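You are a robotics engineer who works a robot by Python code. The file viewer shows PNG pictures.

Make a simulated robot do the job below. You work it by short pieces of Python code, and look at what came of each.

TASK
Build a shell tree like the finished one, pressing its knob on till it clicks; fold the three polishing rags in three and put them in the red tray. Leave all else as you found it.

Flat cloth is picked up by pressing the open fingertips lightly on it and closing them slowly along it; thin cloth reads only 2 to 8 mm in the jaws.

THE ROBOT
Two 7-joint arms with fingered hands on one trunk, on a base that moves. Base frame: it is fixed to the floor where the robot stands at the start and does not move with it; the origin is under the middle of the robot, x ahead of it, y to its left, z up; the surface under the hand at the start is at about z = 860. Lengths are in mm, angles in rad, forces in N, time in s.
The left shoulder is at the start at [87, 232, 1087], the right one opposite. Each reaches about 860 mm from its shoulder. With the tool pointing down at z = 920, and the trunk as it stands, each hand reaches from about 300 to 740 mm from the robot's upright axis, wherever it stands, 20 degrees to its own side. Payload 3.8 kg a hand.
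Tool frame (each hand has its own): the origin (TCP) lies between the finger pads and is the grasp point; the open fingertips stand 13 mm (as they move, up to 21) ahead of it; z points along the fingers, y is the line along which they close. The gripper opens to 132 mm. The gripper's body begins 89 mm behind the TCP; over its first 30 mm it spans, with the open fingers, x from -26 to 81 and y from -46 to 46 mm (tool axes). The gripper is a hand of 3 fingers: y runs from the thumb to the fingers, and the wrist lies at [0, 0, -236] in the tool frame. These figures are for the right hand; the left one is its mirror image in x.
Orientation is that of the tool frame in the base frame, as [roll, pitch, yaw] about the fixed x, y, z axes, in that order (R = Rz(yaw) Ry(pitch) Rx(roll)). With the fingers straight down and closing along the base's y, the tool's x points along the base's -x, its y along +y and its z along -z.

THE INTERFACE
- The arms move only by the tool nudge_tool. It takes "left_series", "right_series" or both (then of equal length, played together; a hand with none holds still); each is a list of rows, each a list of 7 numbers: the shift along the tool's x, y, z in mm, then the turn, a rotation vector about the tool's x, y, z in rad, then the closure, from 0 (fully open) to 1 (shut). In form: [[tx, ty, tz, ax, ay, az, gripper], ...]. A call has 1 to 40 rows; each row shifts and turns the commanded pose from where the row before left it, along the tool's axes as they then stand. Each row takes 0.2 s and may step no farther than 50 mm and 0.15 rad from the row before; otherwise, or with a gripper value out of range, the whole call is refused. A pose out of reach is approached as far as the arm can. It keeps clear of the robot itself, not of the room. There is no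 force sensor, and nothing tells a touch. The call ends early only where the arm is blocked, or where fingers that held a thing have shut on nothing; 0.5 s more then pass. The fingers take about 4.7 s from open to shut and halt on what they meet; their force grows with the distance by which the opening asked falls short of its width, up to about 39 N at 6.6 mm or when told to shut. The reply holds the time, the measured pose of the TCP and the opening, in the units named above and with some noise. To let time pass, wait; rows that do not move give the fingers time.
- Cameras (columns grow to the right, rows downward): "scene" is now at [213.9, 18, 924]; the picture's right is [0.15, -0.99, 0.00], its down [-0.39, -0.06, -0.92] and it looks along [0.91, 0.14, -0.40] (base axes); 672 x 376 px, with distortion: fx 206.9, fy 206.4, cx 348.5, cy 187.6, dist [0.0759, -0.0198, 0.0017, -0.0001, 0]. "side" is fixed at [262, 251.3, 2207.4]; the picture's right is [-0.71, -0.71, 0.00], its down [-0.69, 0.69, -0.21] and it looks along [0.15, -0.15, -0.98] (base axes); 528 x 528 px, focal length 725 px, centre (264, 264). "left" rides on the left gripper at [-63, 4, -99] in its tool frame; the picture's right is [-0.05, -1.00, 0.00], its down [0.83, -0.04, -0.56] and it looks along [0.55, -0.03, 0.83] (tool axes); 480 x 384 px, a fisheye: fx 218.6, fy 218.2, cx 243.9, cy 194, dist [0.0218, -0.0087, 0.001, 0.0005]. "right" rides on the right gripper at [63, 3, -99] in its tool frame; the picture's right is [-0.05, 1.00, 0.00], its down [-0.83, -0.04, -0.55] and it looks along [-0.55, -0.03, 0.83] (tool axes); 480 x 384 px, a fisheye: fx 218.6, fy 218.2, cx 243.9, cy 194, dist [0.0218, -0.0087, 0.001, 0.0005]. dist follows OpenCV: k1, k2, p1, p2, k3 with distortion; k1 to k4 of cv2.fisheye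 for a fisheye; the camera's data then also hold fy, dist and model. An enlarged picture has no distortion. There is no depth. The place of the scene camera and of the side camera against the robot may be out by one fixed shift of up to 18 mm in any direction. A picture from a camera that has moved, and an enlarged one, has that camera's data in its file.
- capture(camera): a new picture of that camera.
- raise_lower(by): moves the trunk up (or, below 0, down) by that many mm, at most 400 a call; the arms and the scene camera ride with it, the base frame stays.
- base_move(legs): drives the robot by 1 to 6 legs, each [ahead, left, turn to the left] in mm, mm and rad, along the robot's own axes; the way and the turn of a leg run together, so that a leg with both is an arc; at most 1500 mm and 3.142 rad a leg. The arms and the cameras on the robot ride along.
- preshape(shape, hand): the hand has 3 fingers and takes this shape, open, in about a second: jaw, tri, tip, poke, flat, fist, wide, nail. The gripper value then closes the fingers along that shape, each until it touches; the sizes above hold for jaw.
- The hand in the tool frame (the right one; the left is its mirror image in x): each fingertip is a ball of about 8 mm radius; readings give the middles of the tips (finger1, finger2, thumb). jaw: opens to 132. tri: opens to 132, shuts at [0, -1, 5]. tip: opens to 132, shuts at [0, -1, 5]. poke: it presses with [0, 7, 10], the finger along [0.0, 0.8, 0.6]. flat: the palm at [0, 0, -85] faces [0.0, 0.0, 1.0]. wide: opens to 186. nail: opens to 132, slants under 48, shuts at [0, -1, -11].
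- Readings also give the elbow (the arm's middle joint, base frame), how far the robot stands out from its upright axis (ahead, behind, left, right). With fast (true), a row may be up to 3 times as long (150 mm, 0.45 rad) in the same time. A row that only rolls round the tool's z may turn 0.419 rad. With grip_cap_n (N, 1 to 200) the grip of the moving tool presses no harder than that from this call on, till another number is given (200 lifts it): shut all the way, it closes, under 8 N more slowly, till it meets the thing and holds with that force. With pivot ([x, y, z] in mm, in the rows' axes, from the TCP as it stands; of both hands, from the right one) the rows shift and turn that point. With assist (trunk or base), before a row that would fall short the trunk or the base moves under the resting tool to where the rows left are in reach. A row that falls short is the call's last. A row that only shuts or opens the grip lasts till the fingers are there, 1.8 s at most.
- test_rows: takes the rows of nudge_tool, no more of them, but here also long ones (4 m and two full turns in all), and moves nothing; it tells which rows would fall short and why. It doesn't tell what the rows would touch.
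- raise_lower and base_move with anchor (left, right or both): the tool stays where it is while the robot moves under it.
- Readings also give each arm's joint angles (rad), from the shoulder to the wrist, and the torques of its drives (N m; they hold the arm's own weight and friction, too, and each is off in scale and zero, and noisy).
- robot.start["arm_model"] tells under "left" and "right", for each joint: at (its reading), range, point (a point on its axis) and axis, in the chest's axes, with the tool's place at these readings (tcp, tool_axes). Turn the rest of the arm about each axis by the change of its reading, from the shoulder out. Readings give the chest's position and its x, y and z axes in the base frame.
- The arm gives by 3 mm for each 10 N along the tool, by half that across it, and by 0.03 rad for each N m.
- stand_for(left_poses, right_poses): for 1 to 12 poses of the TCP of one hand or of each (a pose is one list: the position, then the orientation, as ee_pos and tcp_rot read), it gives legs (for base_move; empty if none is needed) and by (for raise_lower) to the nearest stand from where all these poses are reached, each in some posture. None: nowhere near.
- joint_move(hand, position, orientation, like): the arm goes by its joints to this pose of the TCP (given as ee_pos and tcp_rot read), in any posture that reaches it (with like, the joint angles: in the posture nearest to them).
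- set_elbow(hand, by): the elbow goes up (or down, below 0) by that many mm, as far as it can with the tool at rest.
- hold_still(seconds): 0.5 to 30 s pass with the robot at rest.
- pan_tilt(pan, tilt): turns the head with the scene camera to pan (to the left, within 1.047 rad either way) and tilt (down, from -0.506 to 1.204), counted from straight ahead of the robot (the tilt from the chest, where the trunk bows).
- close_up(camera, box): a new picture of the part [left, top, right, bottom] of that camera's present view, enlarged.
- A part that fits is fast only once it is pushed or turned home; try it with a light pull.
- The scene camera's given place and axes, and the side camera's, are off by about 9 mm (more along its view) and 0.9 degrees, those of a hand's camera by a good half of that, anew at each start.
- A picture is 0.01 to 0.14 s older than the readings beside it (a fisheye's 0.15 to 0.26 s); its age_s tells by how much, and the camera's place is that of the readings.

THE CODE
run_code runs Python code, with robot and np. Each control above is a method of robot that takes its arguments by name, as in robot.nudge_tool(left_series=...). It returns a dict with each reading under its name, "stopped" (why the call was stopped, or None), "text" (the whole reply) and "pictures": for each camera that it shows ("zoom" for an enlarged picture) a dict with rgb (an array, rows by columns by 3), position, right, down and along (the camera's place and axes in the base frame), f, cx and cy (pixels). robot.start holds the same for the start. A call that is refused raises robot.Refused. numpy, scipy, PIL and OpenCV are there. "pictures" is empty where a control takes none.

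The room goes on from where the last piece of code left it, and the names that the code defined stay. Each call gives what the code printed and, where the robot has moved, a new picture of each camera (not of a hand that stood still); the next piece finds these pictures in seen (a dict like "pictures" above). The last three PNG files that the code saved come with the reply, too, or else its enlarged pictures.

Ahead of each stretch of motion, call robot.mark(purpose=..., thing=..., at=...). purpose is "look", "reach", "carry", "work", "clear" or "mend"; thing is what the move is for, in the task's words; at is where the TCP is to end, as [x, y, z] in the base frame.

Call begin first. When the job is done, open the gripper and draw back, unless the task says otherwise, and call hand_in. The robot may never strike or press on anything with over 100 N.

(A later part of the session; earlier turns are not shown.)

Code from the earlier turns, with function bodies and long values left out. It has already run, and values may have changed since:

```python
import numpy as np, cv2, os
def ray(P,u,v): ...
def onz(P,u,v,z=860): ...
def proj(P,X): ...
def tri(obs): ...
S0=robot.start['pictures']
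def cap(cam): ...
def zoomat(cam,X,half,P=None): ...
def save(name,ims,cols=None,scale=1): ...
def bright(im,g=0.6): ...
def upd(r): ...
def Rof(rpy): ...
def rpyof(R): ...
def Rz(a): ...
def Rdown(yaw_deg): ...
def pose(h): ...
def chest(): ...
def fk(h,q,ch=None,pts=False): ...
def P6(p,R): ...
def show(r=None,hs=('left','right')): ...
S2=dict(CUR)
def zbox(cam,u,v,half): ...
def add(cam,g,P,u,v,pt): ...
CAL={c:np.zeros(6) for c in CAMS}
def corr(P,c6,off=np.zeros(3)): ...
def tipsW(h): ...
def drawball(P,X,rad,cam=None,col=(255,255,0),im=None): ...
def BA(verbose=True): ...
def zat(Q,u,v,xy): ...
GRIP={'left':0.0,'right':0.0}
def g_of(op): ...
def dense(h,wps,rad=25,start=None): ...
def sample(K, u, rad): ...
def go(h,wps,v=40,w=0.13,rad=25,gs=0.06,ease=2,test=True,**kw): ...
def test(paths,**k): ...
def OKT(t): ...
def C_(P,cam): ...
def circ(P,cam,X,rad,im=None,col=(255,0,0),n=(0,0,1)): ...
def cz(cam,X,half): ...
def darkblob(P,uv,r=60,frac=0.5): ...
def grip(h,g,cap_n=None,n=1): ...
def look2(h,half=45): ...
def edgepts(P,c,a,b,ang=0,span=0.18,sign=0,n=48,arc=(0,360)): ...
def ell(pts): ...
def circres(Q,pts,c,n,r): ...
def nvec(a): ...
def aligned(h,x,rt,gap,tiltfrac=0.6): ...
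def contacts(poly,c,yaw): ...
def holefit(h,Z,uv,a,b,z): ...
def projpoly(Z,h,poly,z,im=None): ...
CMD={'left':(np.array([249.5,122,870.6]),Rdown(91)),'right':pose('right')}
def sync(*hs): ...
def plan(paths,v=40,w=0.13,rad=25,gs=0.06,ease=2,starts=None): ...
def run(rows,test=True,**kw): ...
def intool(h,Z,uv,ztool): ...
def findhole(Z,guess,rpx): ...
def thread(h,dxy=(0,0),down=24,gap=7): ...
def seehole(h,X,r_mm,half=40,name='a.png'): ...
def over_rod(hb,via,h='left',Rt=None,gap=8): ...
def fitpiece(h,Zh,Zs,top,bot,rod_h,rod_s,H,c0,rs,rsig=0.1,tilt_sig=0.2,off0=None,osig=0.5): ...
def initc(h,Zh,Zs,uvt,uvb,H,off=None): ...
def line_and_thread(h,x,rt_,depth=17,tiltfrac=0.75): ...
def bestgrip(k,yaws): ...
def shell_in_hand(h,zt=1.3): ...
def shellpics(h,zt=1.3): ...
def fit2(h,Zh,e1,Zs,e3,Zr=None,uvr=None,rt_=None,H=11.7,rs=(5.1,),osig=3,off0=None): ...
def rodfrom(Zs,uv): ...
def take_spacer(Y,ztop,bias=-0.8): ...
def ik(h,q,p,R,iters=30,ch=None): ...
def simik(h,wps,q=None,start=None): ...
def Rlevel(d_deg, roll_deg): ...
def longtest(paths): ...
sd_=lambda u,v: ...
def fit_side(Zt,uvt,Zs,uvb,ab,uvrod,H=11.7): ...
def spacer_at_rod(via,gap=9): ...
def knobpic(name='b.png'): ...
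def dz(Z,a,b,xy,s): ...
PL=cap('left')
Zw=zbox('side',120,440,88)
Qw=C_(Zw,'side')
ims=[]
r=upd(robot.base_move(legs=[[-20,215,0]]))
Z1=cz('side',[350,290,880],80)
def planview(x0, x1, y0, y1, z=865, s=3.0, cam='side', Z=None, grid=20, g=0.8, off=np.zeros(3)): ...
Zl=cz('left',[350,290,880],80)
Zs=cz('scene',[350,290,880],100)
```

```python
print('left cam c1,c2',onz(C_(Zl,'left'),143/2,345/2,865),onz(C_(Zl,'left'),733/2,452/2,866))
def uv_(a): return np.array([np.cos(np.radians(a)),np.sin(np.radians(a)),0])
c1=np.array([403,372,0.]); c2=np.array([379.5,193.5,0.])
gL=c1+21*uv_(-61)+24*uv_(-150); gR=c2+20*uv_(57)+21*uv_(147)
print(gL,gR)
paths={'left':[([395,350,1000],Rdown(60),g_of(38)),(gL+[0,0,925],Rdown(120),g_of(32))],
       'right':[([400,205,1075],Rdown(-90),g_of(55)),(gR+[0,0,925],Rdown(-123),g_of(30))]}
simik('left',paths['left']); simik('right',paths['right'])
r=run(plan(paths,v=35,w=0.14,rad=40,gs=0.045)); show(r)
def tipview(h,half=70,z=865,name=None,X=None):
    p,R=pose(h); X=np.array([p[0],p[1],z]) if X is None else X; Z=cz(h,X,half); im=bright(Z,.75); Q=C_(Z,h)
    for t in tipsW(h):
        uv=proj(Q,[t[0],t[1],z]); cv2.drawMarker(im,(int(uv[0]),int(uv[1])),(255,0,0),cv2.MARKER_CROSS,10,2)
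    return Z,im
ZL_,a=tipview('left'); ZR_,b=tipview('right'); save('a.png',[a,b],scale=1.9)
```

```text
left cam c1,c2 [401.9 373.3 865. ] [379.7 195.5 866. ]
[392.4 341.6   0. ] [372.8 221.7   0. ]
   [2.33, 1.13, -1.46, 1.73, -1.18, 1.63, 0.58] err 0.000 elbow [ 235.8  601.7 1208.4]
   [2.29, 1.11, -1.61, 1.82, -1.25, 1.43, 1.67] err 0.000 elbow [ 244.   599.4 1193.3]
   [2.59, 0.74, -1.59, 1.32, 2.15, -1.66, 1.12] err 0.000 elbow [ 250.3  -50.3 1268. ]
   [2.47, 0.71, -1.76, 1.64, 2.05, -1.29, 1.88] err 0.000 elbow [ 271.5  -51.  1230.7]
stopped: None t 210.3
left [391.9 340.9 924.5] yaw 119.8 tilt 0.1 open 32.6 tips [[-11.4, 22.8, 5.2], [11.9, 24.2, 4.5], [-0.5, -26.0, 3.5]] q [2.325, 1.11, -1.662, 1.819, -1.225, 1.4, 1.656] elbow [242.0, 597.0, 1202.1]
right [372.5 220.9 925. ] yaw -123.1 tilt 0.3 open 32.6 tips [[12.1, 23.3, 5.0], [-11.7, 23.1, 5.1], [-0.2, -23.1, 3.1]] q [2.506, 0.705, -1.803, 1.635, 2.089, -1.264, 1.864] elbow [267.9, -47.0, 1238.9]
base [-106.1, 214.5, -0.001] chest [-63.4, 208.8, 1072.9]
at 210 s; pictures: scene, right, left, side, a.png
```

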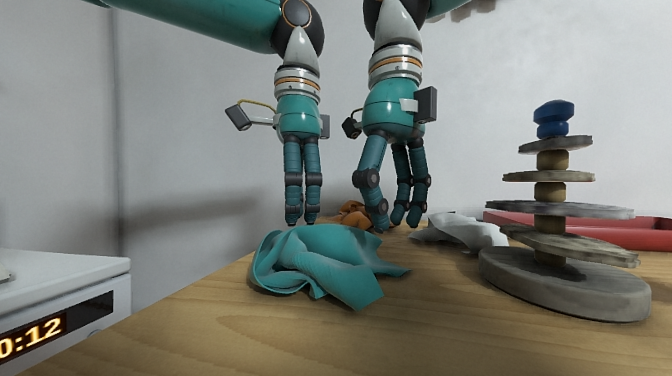

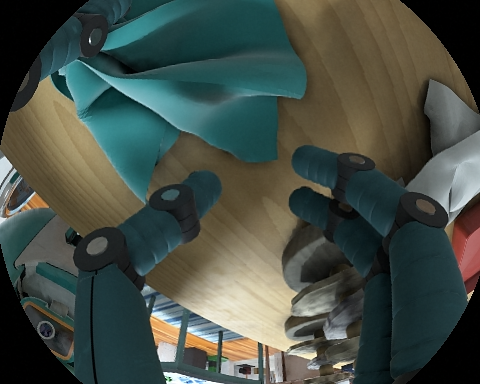

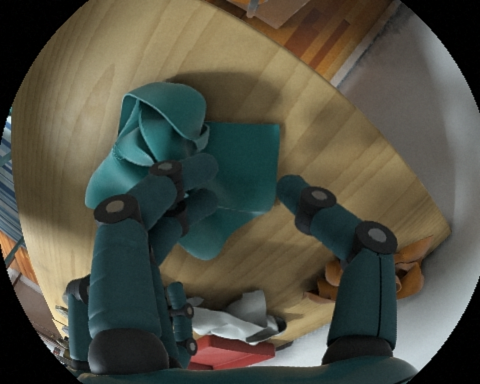

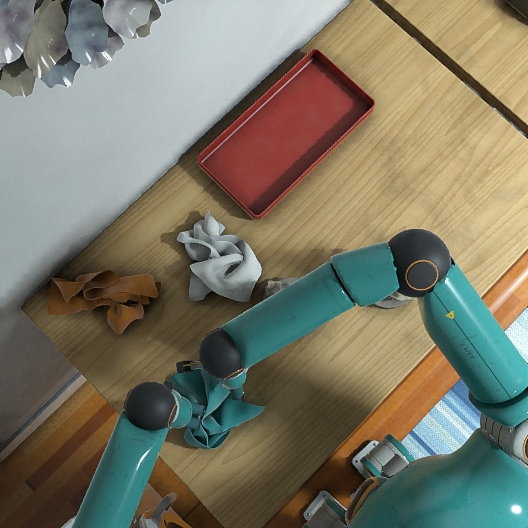

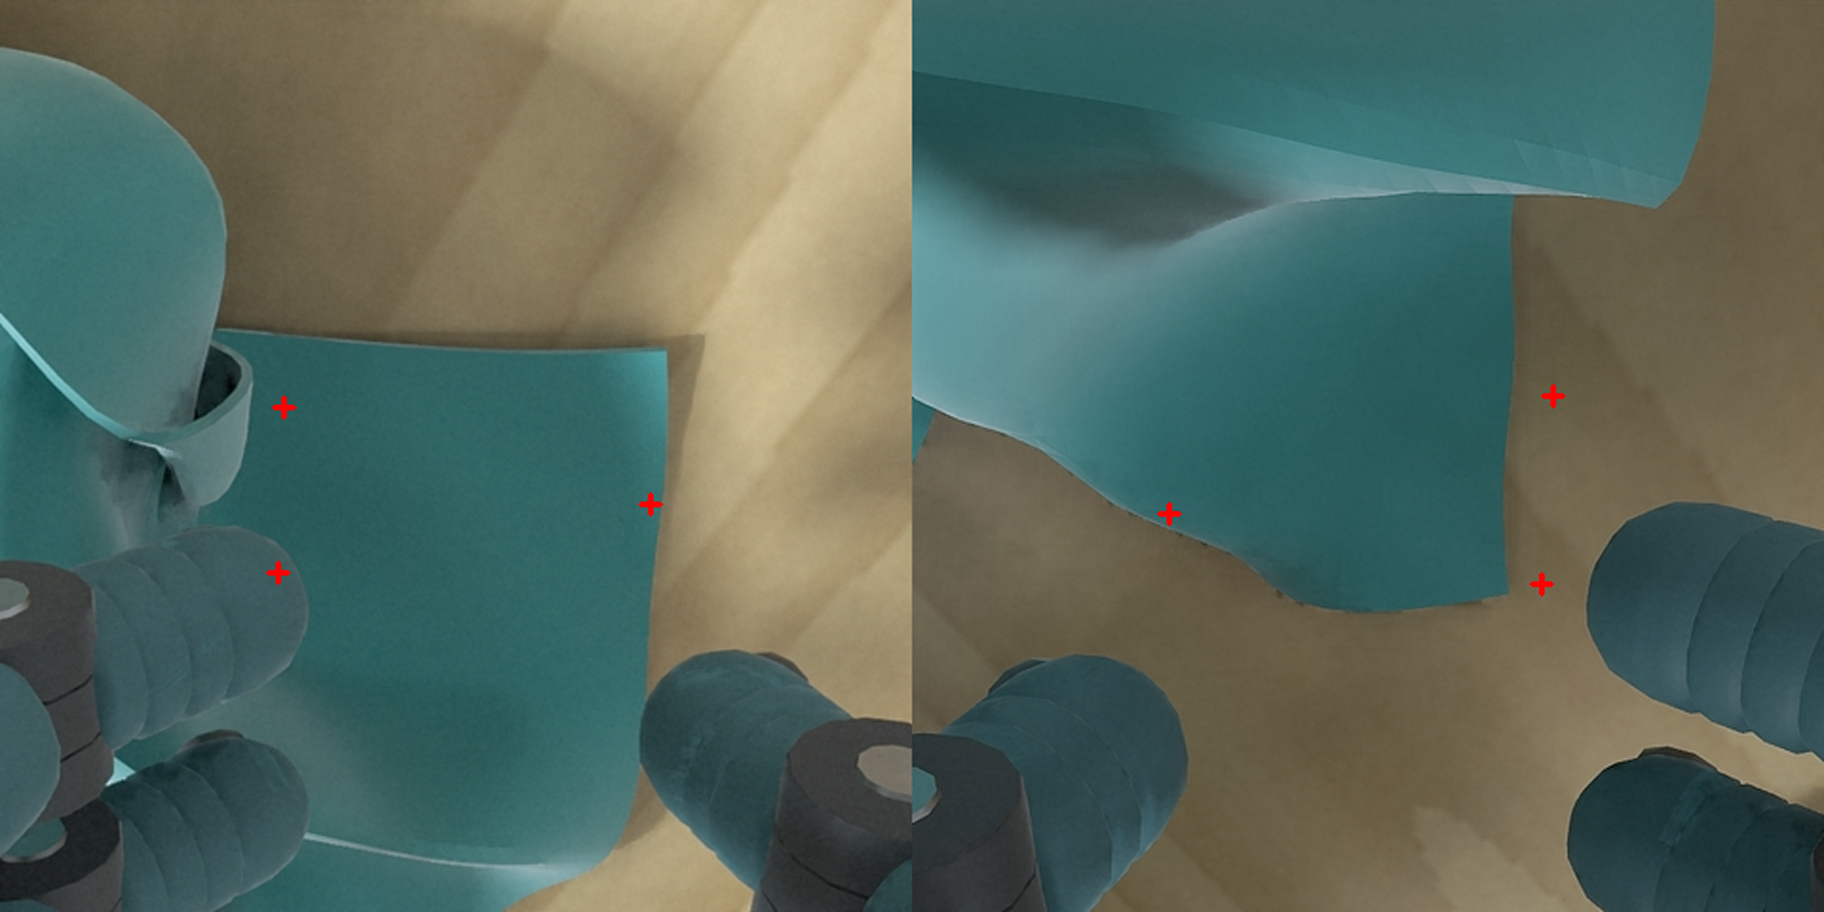

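```python
pl,Rl=CMD['left']; pr,Rr=CMD['right']
tl=pl-Rl[:,1]*3.5; tr=pr+Rr[:,0]*6-Rr[:,1]*3.5; tl[2]=872.5; tr[2]=873.5
paths={'left':[(tl+[0,0,25],None,g_of(29)),(tl+[0,0,7],),(tl,)],'right':[(tr+[0,0,25],None,g_of(29)),(tr+[0,0,7],),(tr,)]}
r=run(plan(paths,v=[16,12,4])); show(r)
def slowshut(hs,step=3.0,cap_n=200):
    n=int(np.ceil(max((1-GRIP[h])*132 for h in hs)/step))
    rows={h:[[0,0,0,0,0,0,float(g)] for g in np.linspace(GRIP[h],1,n+1)[1:]]+[[0,0,0,0,0,0,1.0]] for h in hs}
    return run(rows,test=False,grip_cap_n=cap_n)
ZL_,a0=tipview('left',60); ZR_,b0=tipview('right',60)
r=slowshut(['left','right'],step=4.0); show(r)
ZL_,a=tipview('left',60); ZR_,b=tipview('right',60); save('a.png',[a0,b0,a,b],2,scale=1.4)
```

```text
left measured - commanded [-0.3 -0.3  3. ] ang 0.004
   right measured - commanded [-0.4 -0.6  2.6] ang 0.005
stopped: None t 212.2
left [395.1 343.1 875.5] yaw 119.8 tilt 0.1 open 28.9 tips [[-12.1, 21.2, 5.1], [12.7, 21.9, 5.8], [-0.1, -24.1, 3.3]] q [2.238, 1.087, -1.693, 1.831, -1.307, 1.314, 1.672] elbow [250.9, 596.0, 1179.0]
right [372.7 228.  876.1] yaw -123.1 tilt 0.2 open 28.9 tips [[11.5, 21.8, 4.2], [-11.8, 22.4, 5.8], [0.2, -24.2, 4.4]] q [2.443, 0.653, -1.85, 1.641, 2.025, -1.169, 1.901] elbow [279.0, -34.0, 1217.2]
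base [-106.1, 214.5, -0.001] chest [-64.1, 208.4, 1073.2]
stopped: None t 216.5
left [395.1 343.1 873.1] yaw 119.8 tilt 0.1 open 5.4 tips [[-12.4, 3.9, 2.5], [11.5, 5.7, 2.3], [-0.2, -3.7, -0.1]] q [2.236, 1.087, -1.695, 1.834, -1.312, 1.311, 1.676] elbow [251.8, 596.0, 1178.1]
right [372.6 228.1 873.5] yaw -123.0 tilt 0.3 open 0.0 tips [[11.9, -2.3, -0.1], [-11.9, -1.4, 1.1], [-0.3, 3.9, -1.9]] q [2.44, 0.651, -1.852, 1.641, 2.025, -1.168, 1.899] elbow [280.0, -34.0, 1215.9]
base [-106.1, 214.5, -0.001] chest [-63.5, 208.8, 1073.1]
at 217 s; pictures: scene, right, left, side, a.png
```

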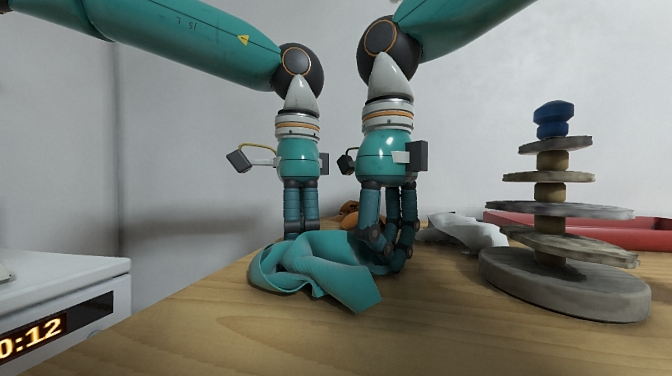

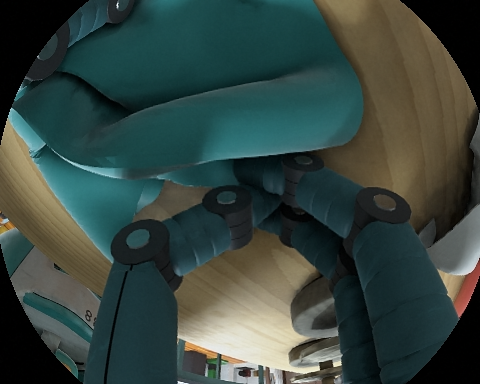

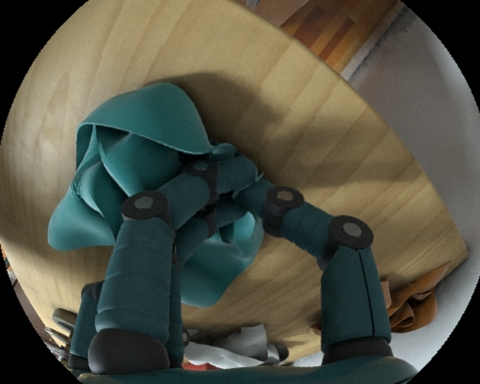

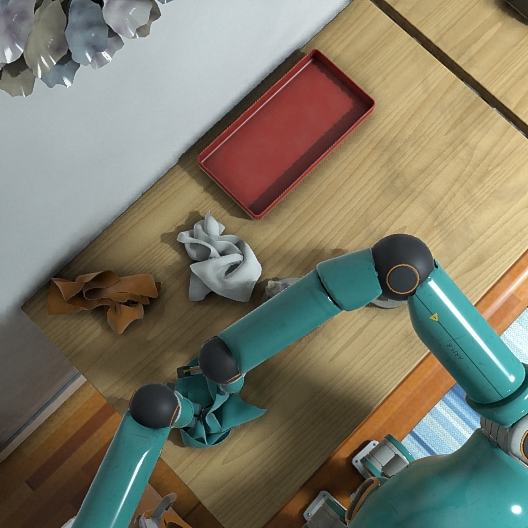

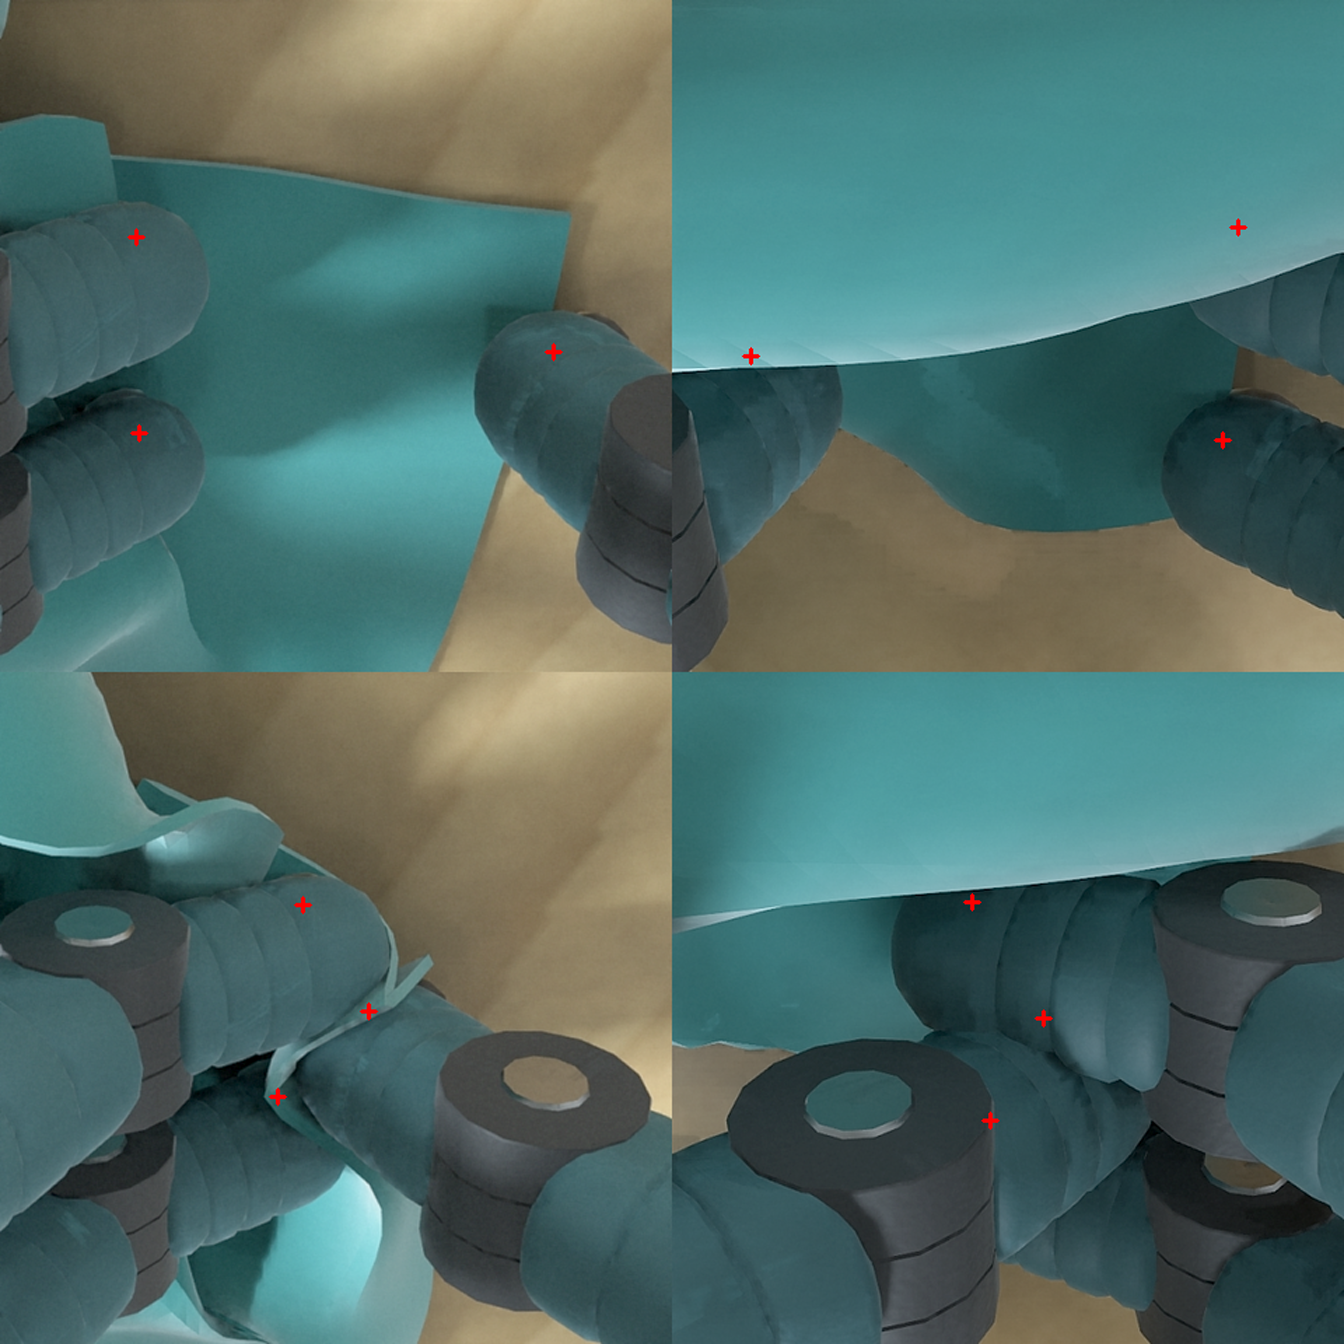

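```python
robot.mark(purpose='mend', thing='teal rag: right corner missed', at=[372,215,930])
pl,Rl=CMD['left']; pr,Rr=CMD['right']
r=go('right',[(pr+[0,0,6],None,g_of(20))],gs=0.2,ease=0); r=grip('right',g_of(30))
paths={'left':[(pl+[0,5,25],),([392,395,925],Rdown(105))],'right':[(pr+[0,0,35],),([372,205,945],Rdown(-110),g_of(34))]}
r=run(plan(paths,v=20)); show(r)
ZL_,a=tipview('left',90,X=pose('left')[0]+[0,0,-15]); ZR_,b=tipview('right',90); save('a.png',[a,b],scale=1.9)
Zs=cz('scene',[350,290,890],130); save('c.png',[bright(Zs,.7)],scale=2)
```

```text
stopped: None t 219.7
left [391.6 394.6 925.4] yaw 105.1 tilt 0.2 open 5.1 tips [[-12.3, 3.0, 1.9], [11.5, 5.7, 2.3], [-0.2, -3.7, -0.1]] q [2.3, 1.253, -1.662, 1.864, -1.244, 1.417, 1.302] elbow [217.1, 636.1, 1195.9]
right [371.7 204.9 945.7] yaw -109.9 tilt 0.1 open 31.6 tips [[11.6, 24.2, 6.5], [-12.1, 24.0, 5.3], [0.2, -25.7, 3.9]] q [2.519, 0.77, -1.77, 1.667, 2.086, -1.309, 1.625] elbow [262.1, -66.0, 1245.0]
base [-106.1, 214.5, -0.001] chest [-63.3, 208.9, 1072.6]
at 220 s; pictures: scene, right, left, side, a.png, c.png
```

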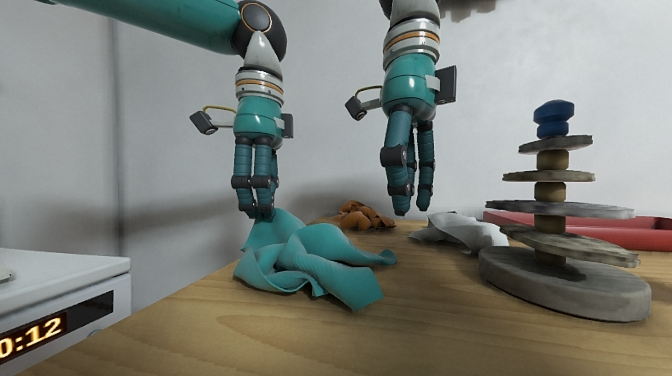

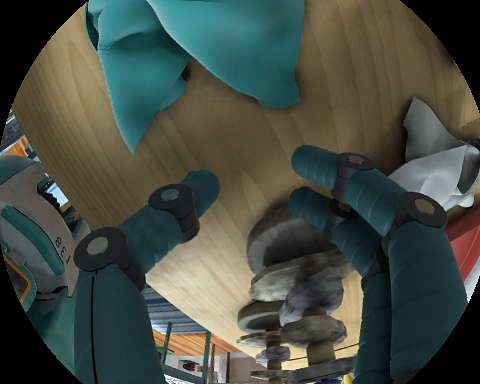

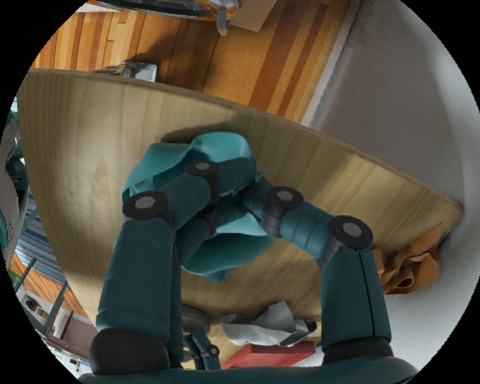

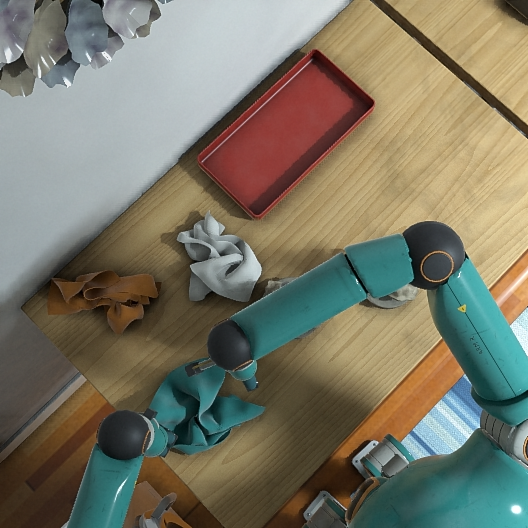

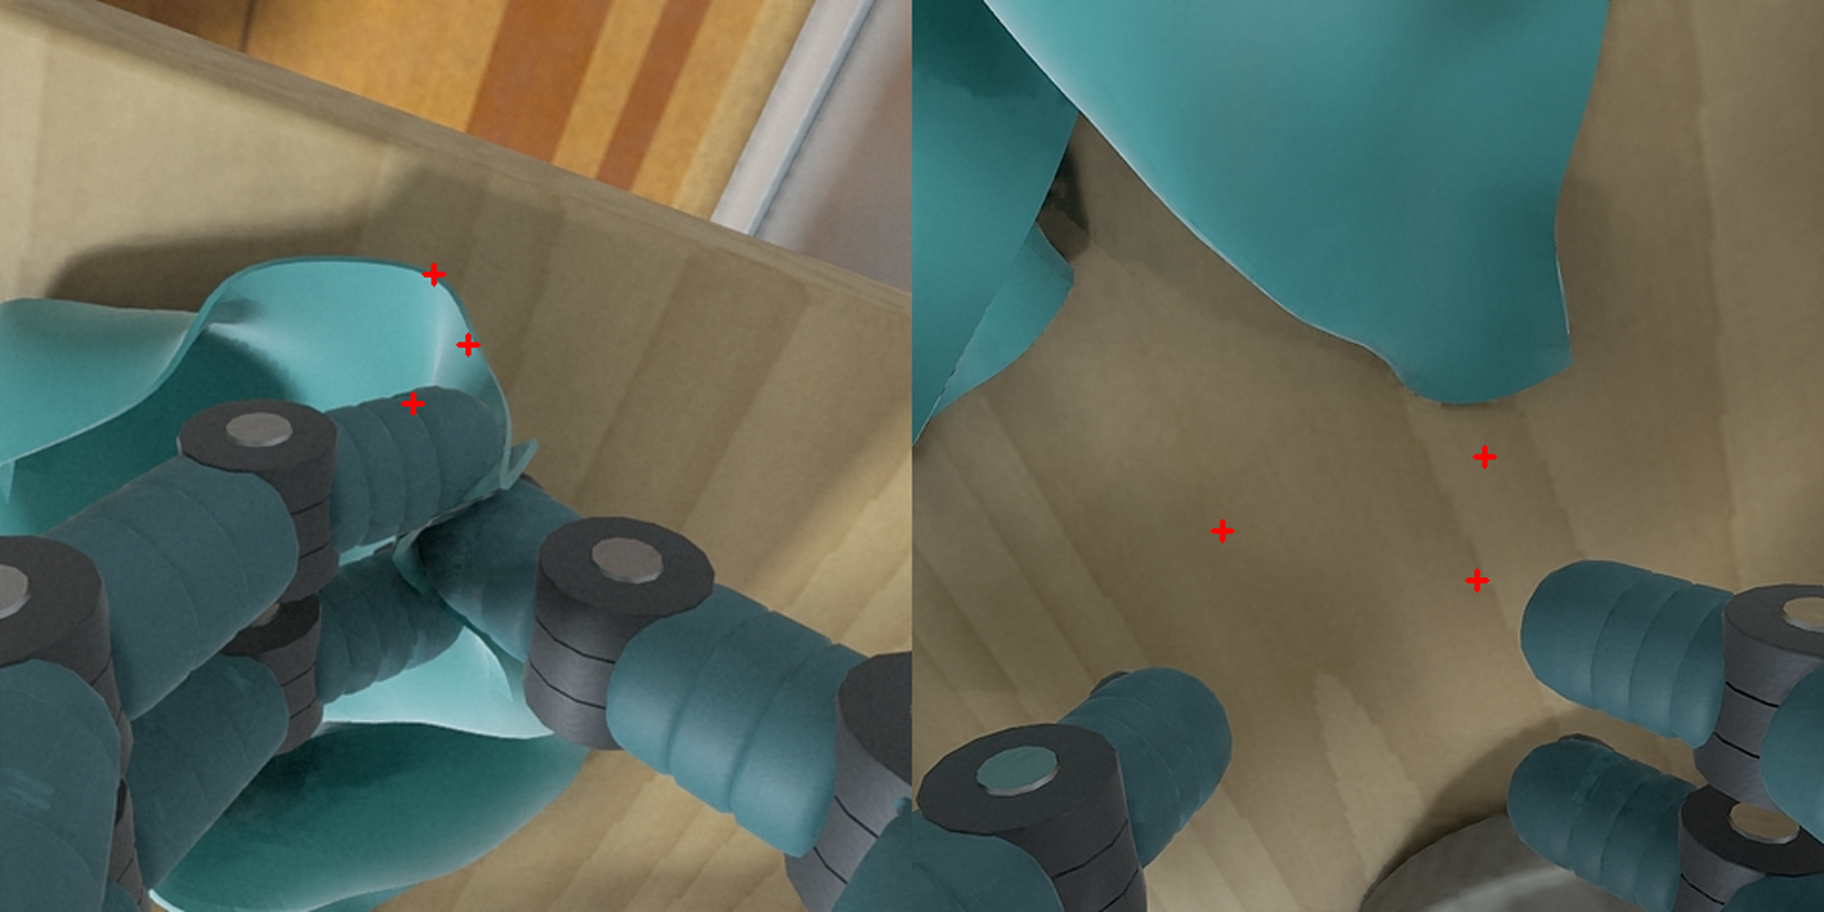

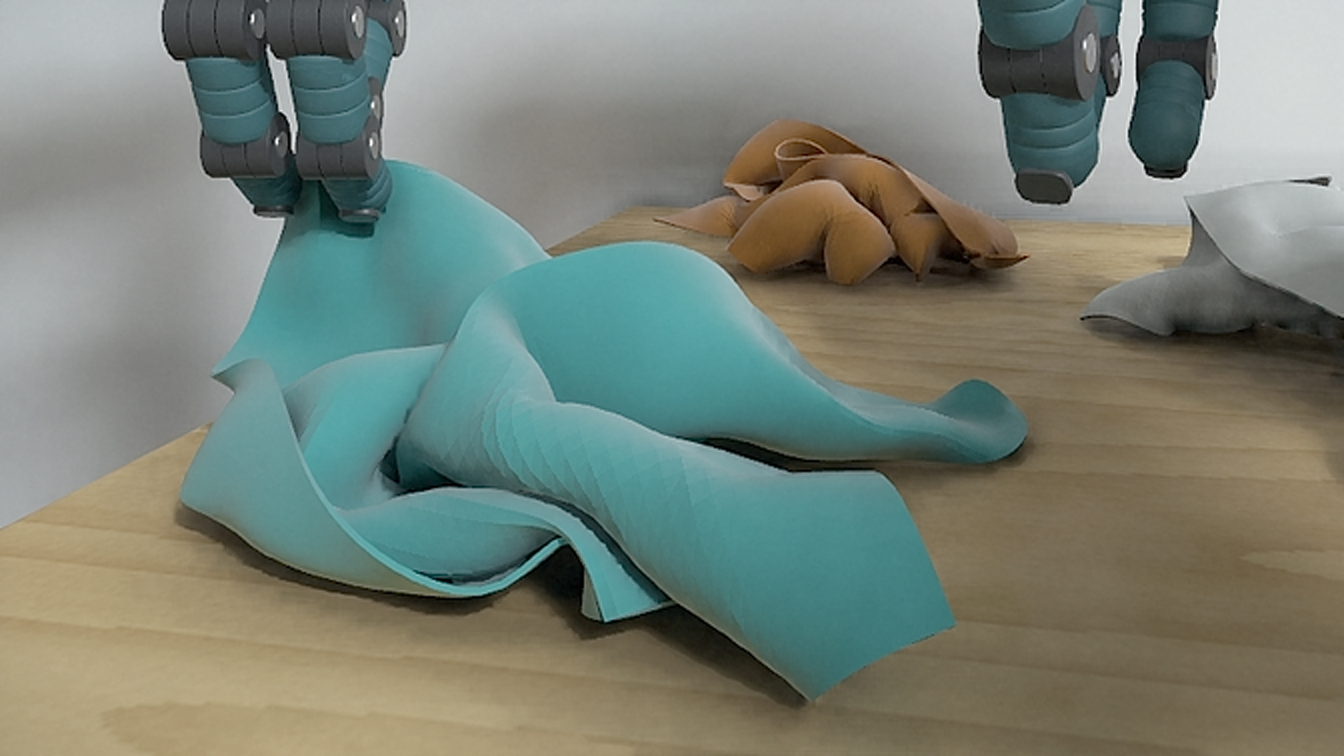

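```python
a=planview(320,450,190,320,z=868,s=6,cam='right',Z=cap('right'),grid=10)
Zr=cz('right',[385,250,868],70)
a=planview(320,450,190,320,z=868,s=6,cam='right',Z=Zr,grid=10)
save('a.png',[a])
print(tri([(C_(ZR_,'right'),(1570-912)/1.9,366/1.9),(C_(Zs,'scene'),975/2,380/2)]),tri([(C_(ZR_,'right'),(1568-912)/1.9,330/1.9),(C_(Zs,'scene'),975/2,380/2)]))
```

```text
(array([414.7, 222.1, 875.3]), [2.8, 2.8]) (array([416.2, 224.6, 874.1]), [0.2, 0.2])
at 220 s; pictures: a.png
```

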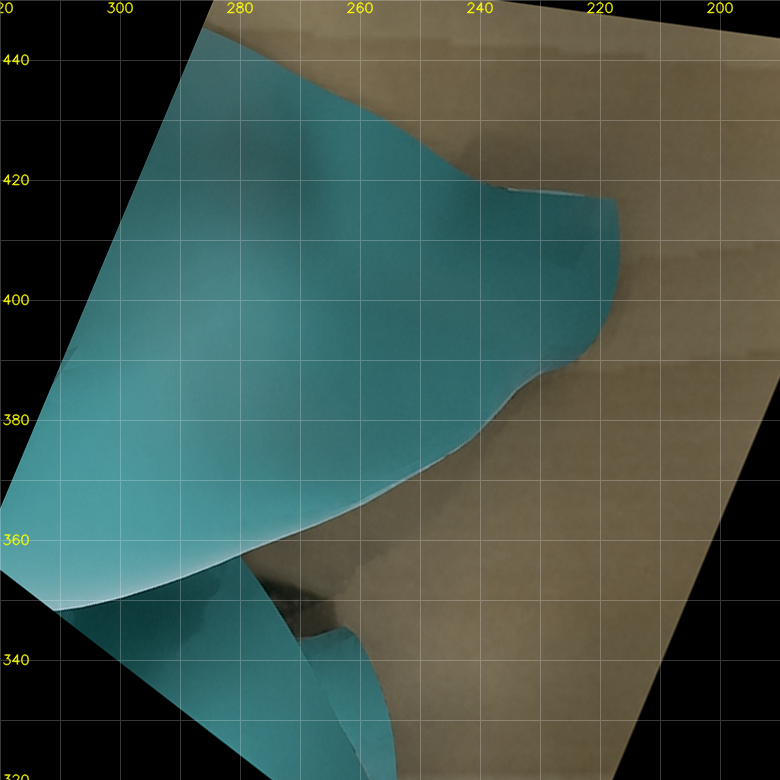

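```python
robot.mark(purpose='reach', thing='teal rag, right corner', at=[408,245,874])
tr=np.array([408,245,873.5])
r=go('right',[(tr+[-3,-3,30],Rdown(-108),g_of(30)),(tr+[0,0,7],),(tr,)],v=[22,12,4],rad=10); show(r,['right'])
_,b0=tipview('right',60)
r=slowshut(['right'],step=5.0,cap_n=20); show(r,['right'])
_,b=tipview('right',60); save('a.png',[b0,b],2,scale=1.8)
```

```text
right measured - commanded [-0.3 -0.2  2.8] ang 0.006
stopped: None t 222.1
right [407.7 244.8 876.3] yaw -108.3 tilt 0.1 open 29.9 tips [[12.1, 22.9, 4.6], [-12.1, 24.0, 5.3], [0.1, -22.1, 3.6]] q [2.391, 0.583, -1.805, 1.449, 2.03, -1.241, 1.546] elbow [286.8, -15.0, 1197.0]
base [-106.1, 214.5, -0.001] chest [-63.4, 208.8, 1072.3]
stopped: None t 225.0
right [408.2 244.7 874.5] yaw -108.3 tilt 0.1 open 5.8 tips [[11.8, 2.5, 1.7], [-11.9, 7.3, 2.9], [0.0, -2.9, -0.2]] q [2.389, 0.579, -1.808, 1.447, 2.026, -1.239, 1.548] elbow [287.0, -14.9, 1196.2]
base [-106.2, 214.5, -0.001] chest [-63.4, 208.8, 1072.3]
at 225 s; pictures: scene, right, side, a.png
```

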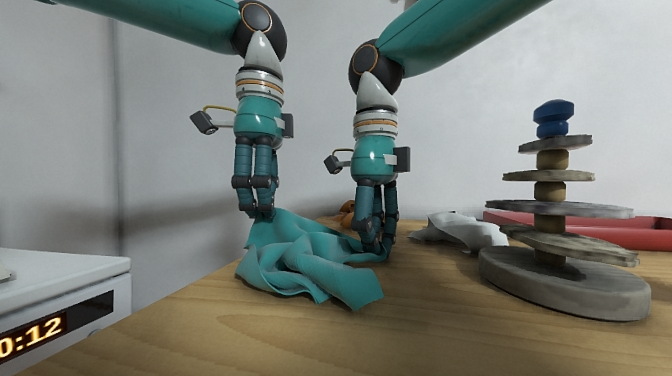

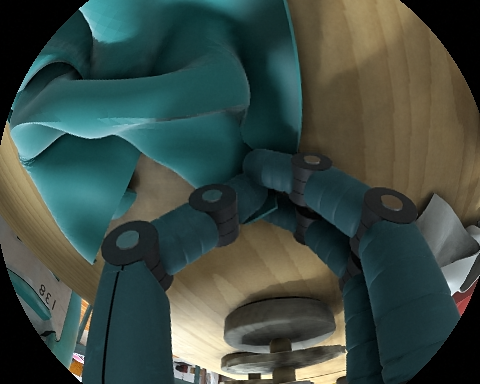

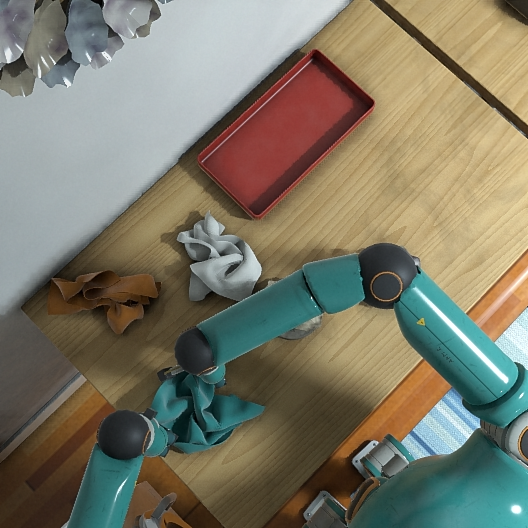

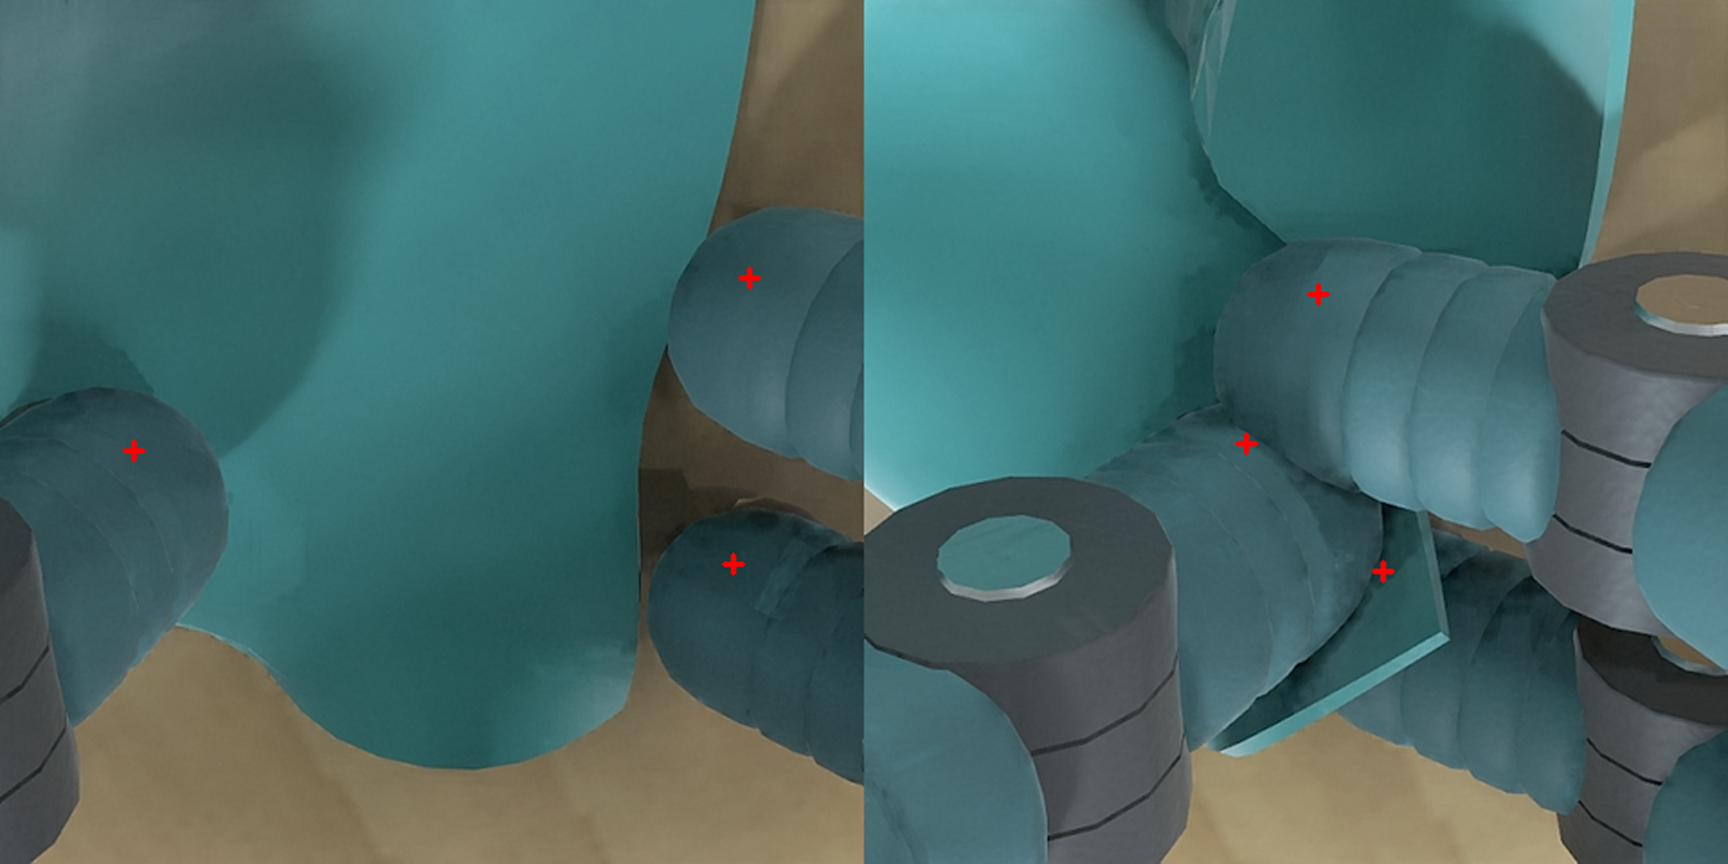

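```python
robot.mark(purpose='work', thing='spread the teal rag', at=[400,295,1125])
paths={'left':[([393,394,945],Rdown(100)),([400,390,1125],Rdown(90))],'right':[([407,238,925],Rdown(-104)),([400,200,1125],Rdown(-90))]}
simik('left',paths['left']); simik('right',paths['right'])
r=run(plan(paths,v=[14,25],rad=25)); show(r)
Zs=cz('scene',[400,295,990],250); save('c.png',[bright(Zs,.8)],scale=2)
```

```text
[2.33, 1.25, -1.64, 1.83, -1.21, 1.47, 1.2] err 0.000 elbow [ 215.3  633.7 1202.3]
   [2.59, 1.15, -1.55, 1.46, -1.03, 1.85, 0.9] err 0.000 elbow [ 204.7  595.1 1265.2]
   [2.45, 0.63, -1.76, 1.45, 2.07, -1.33, 1.45] err 0.000 elbow [ 278.1  -25.7 1218.8]
   [2.68, 0.71, -1.61, 1.19, 2.22, -1.75, 1.05] err 0.000 elbow [ 235.6  -39.3 1289.5]
stopped: None t 228.2
left [ 399.4  389.9 1125.1] yaw 90.0 tilt 0.1 open 4.8 tips [[-12.3, 3.0, 1.9], [11.5, 5.7, 2.3], [-0.2, -3.7, -0.1]] q [2.566, 1.152, -1.501, 1.459, -1.047, 1.868, 0.913] elbow [207.9, 595.9, 1260.9]
right [ 400.2  199.1 1125.2] yaw -90.3 tilt 0.1 open 1.0 tips [[12.2, 2.1, 2.6], [-11.9, 5.7, 4.4], [0.0, -2.9, -0.2]] q [2.667, 0.716, -1.593, 1.194, 2.201, -1.763, 1.063] elbow [237.0, -40.0, 1288.0]
base [-106.2, 214.5, -0.001] chest [-63.3, 208.9, 1072.7]
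at 228 s; pictures: scene, right, left, side, c.png
```

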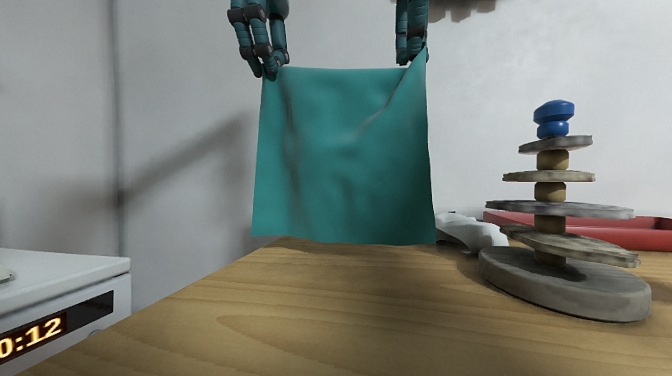

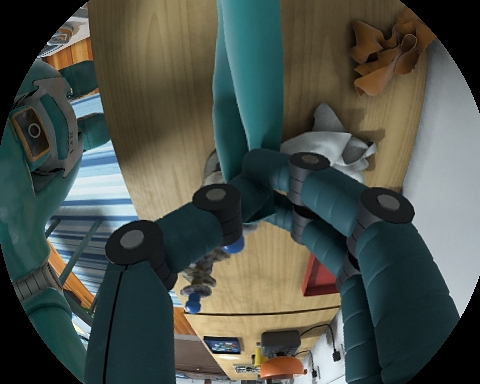

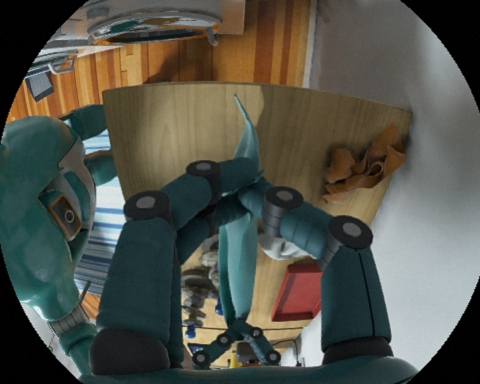

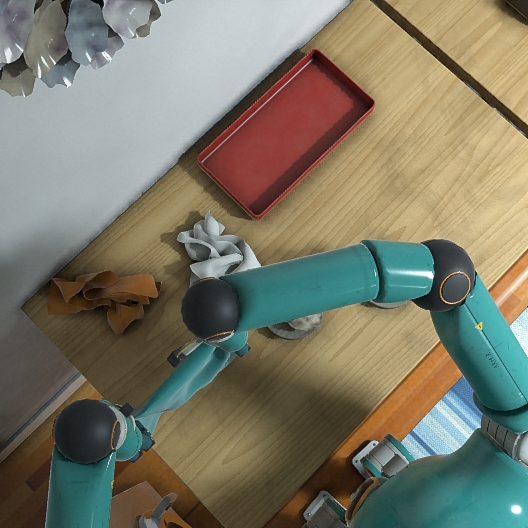

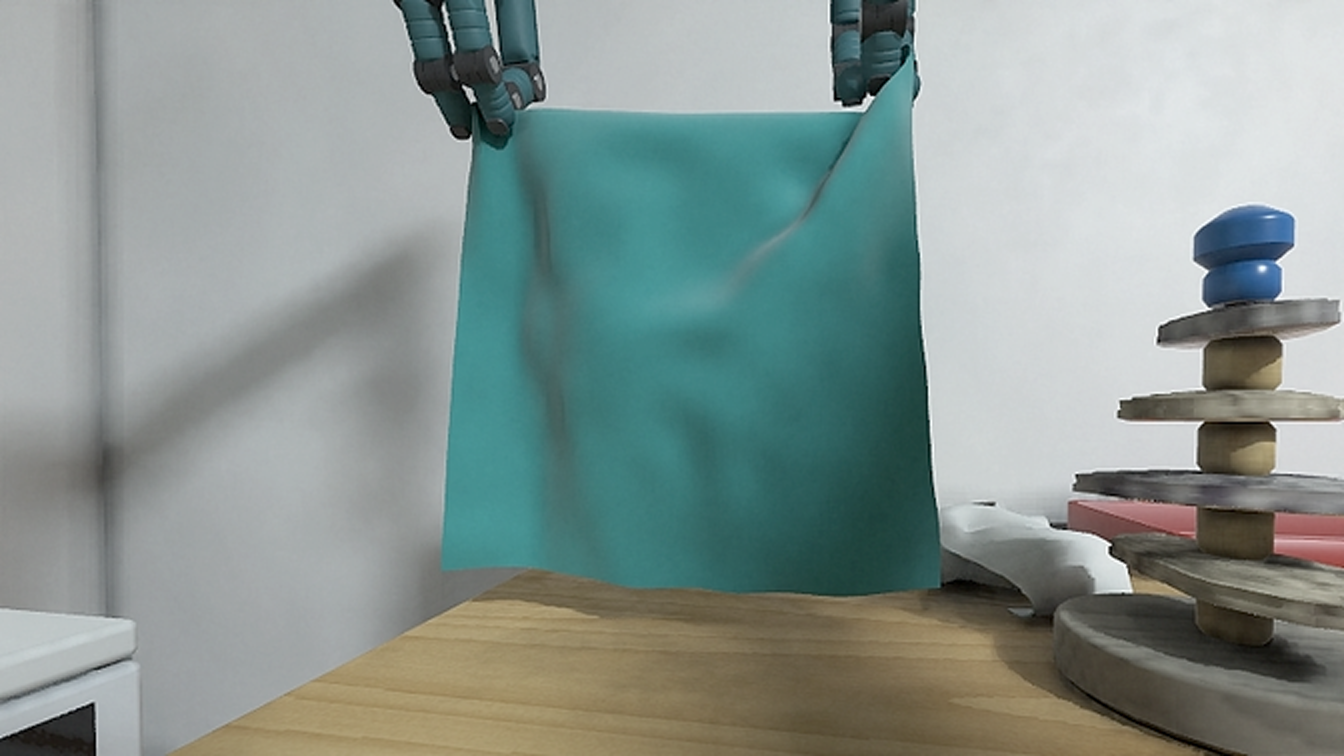

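```python
print(pose('left'),pose('right'))
S=cap('side'); H=cap('scene')
save('a.png',[S['rgb']],1,2); save('b.png',[H['rgb']],1,2)
pv=planview(120,760,-480,450,z=865,s=1.5)
save('c.png',[pv],1,1)
```

```text
(array([ 399.4,  389.9, 1125.1]), array([[-0., -1., -0.],
       [-1.,  0.,  0.],
       [-0.,  0., -1.]])) (array([ 400.2,  199.1, 1125.2]), array([[ 0.,  1.,  0.],
       [ 1., -0., -0.],
       [-0.,  0., -1.]]))
at 231 s; pictures: a.png, b.png, c.png
```

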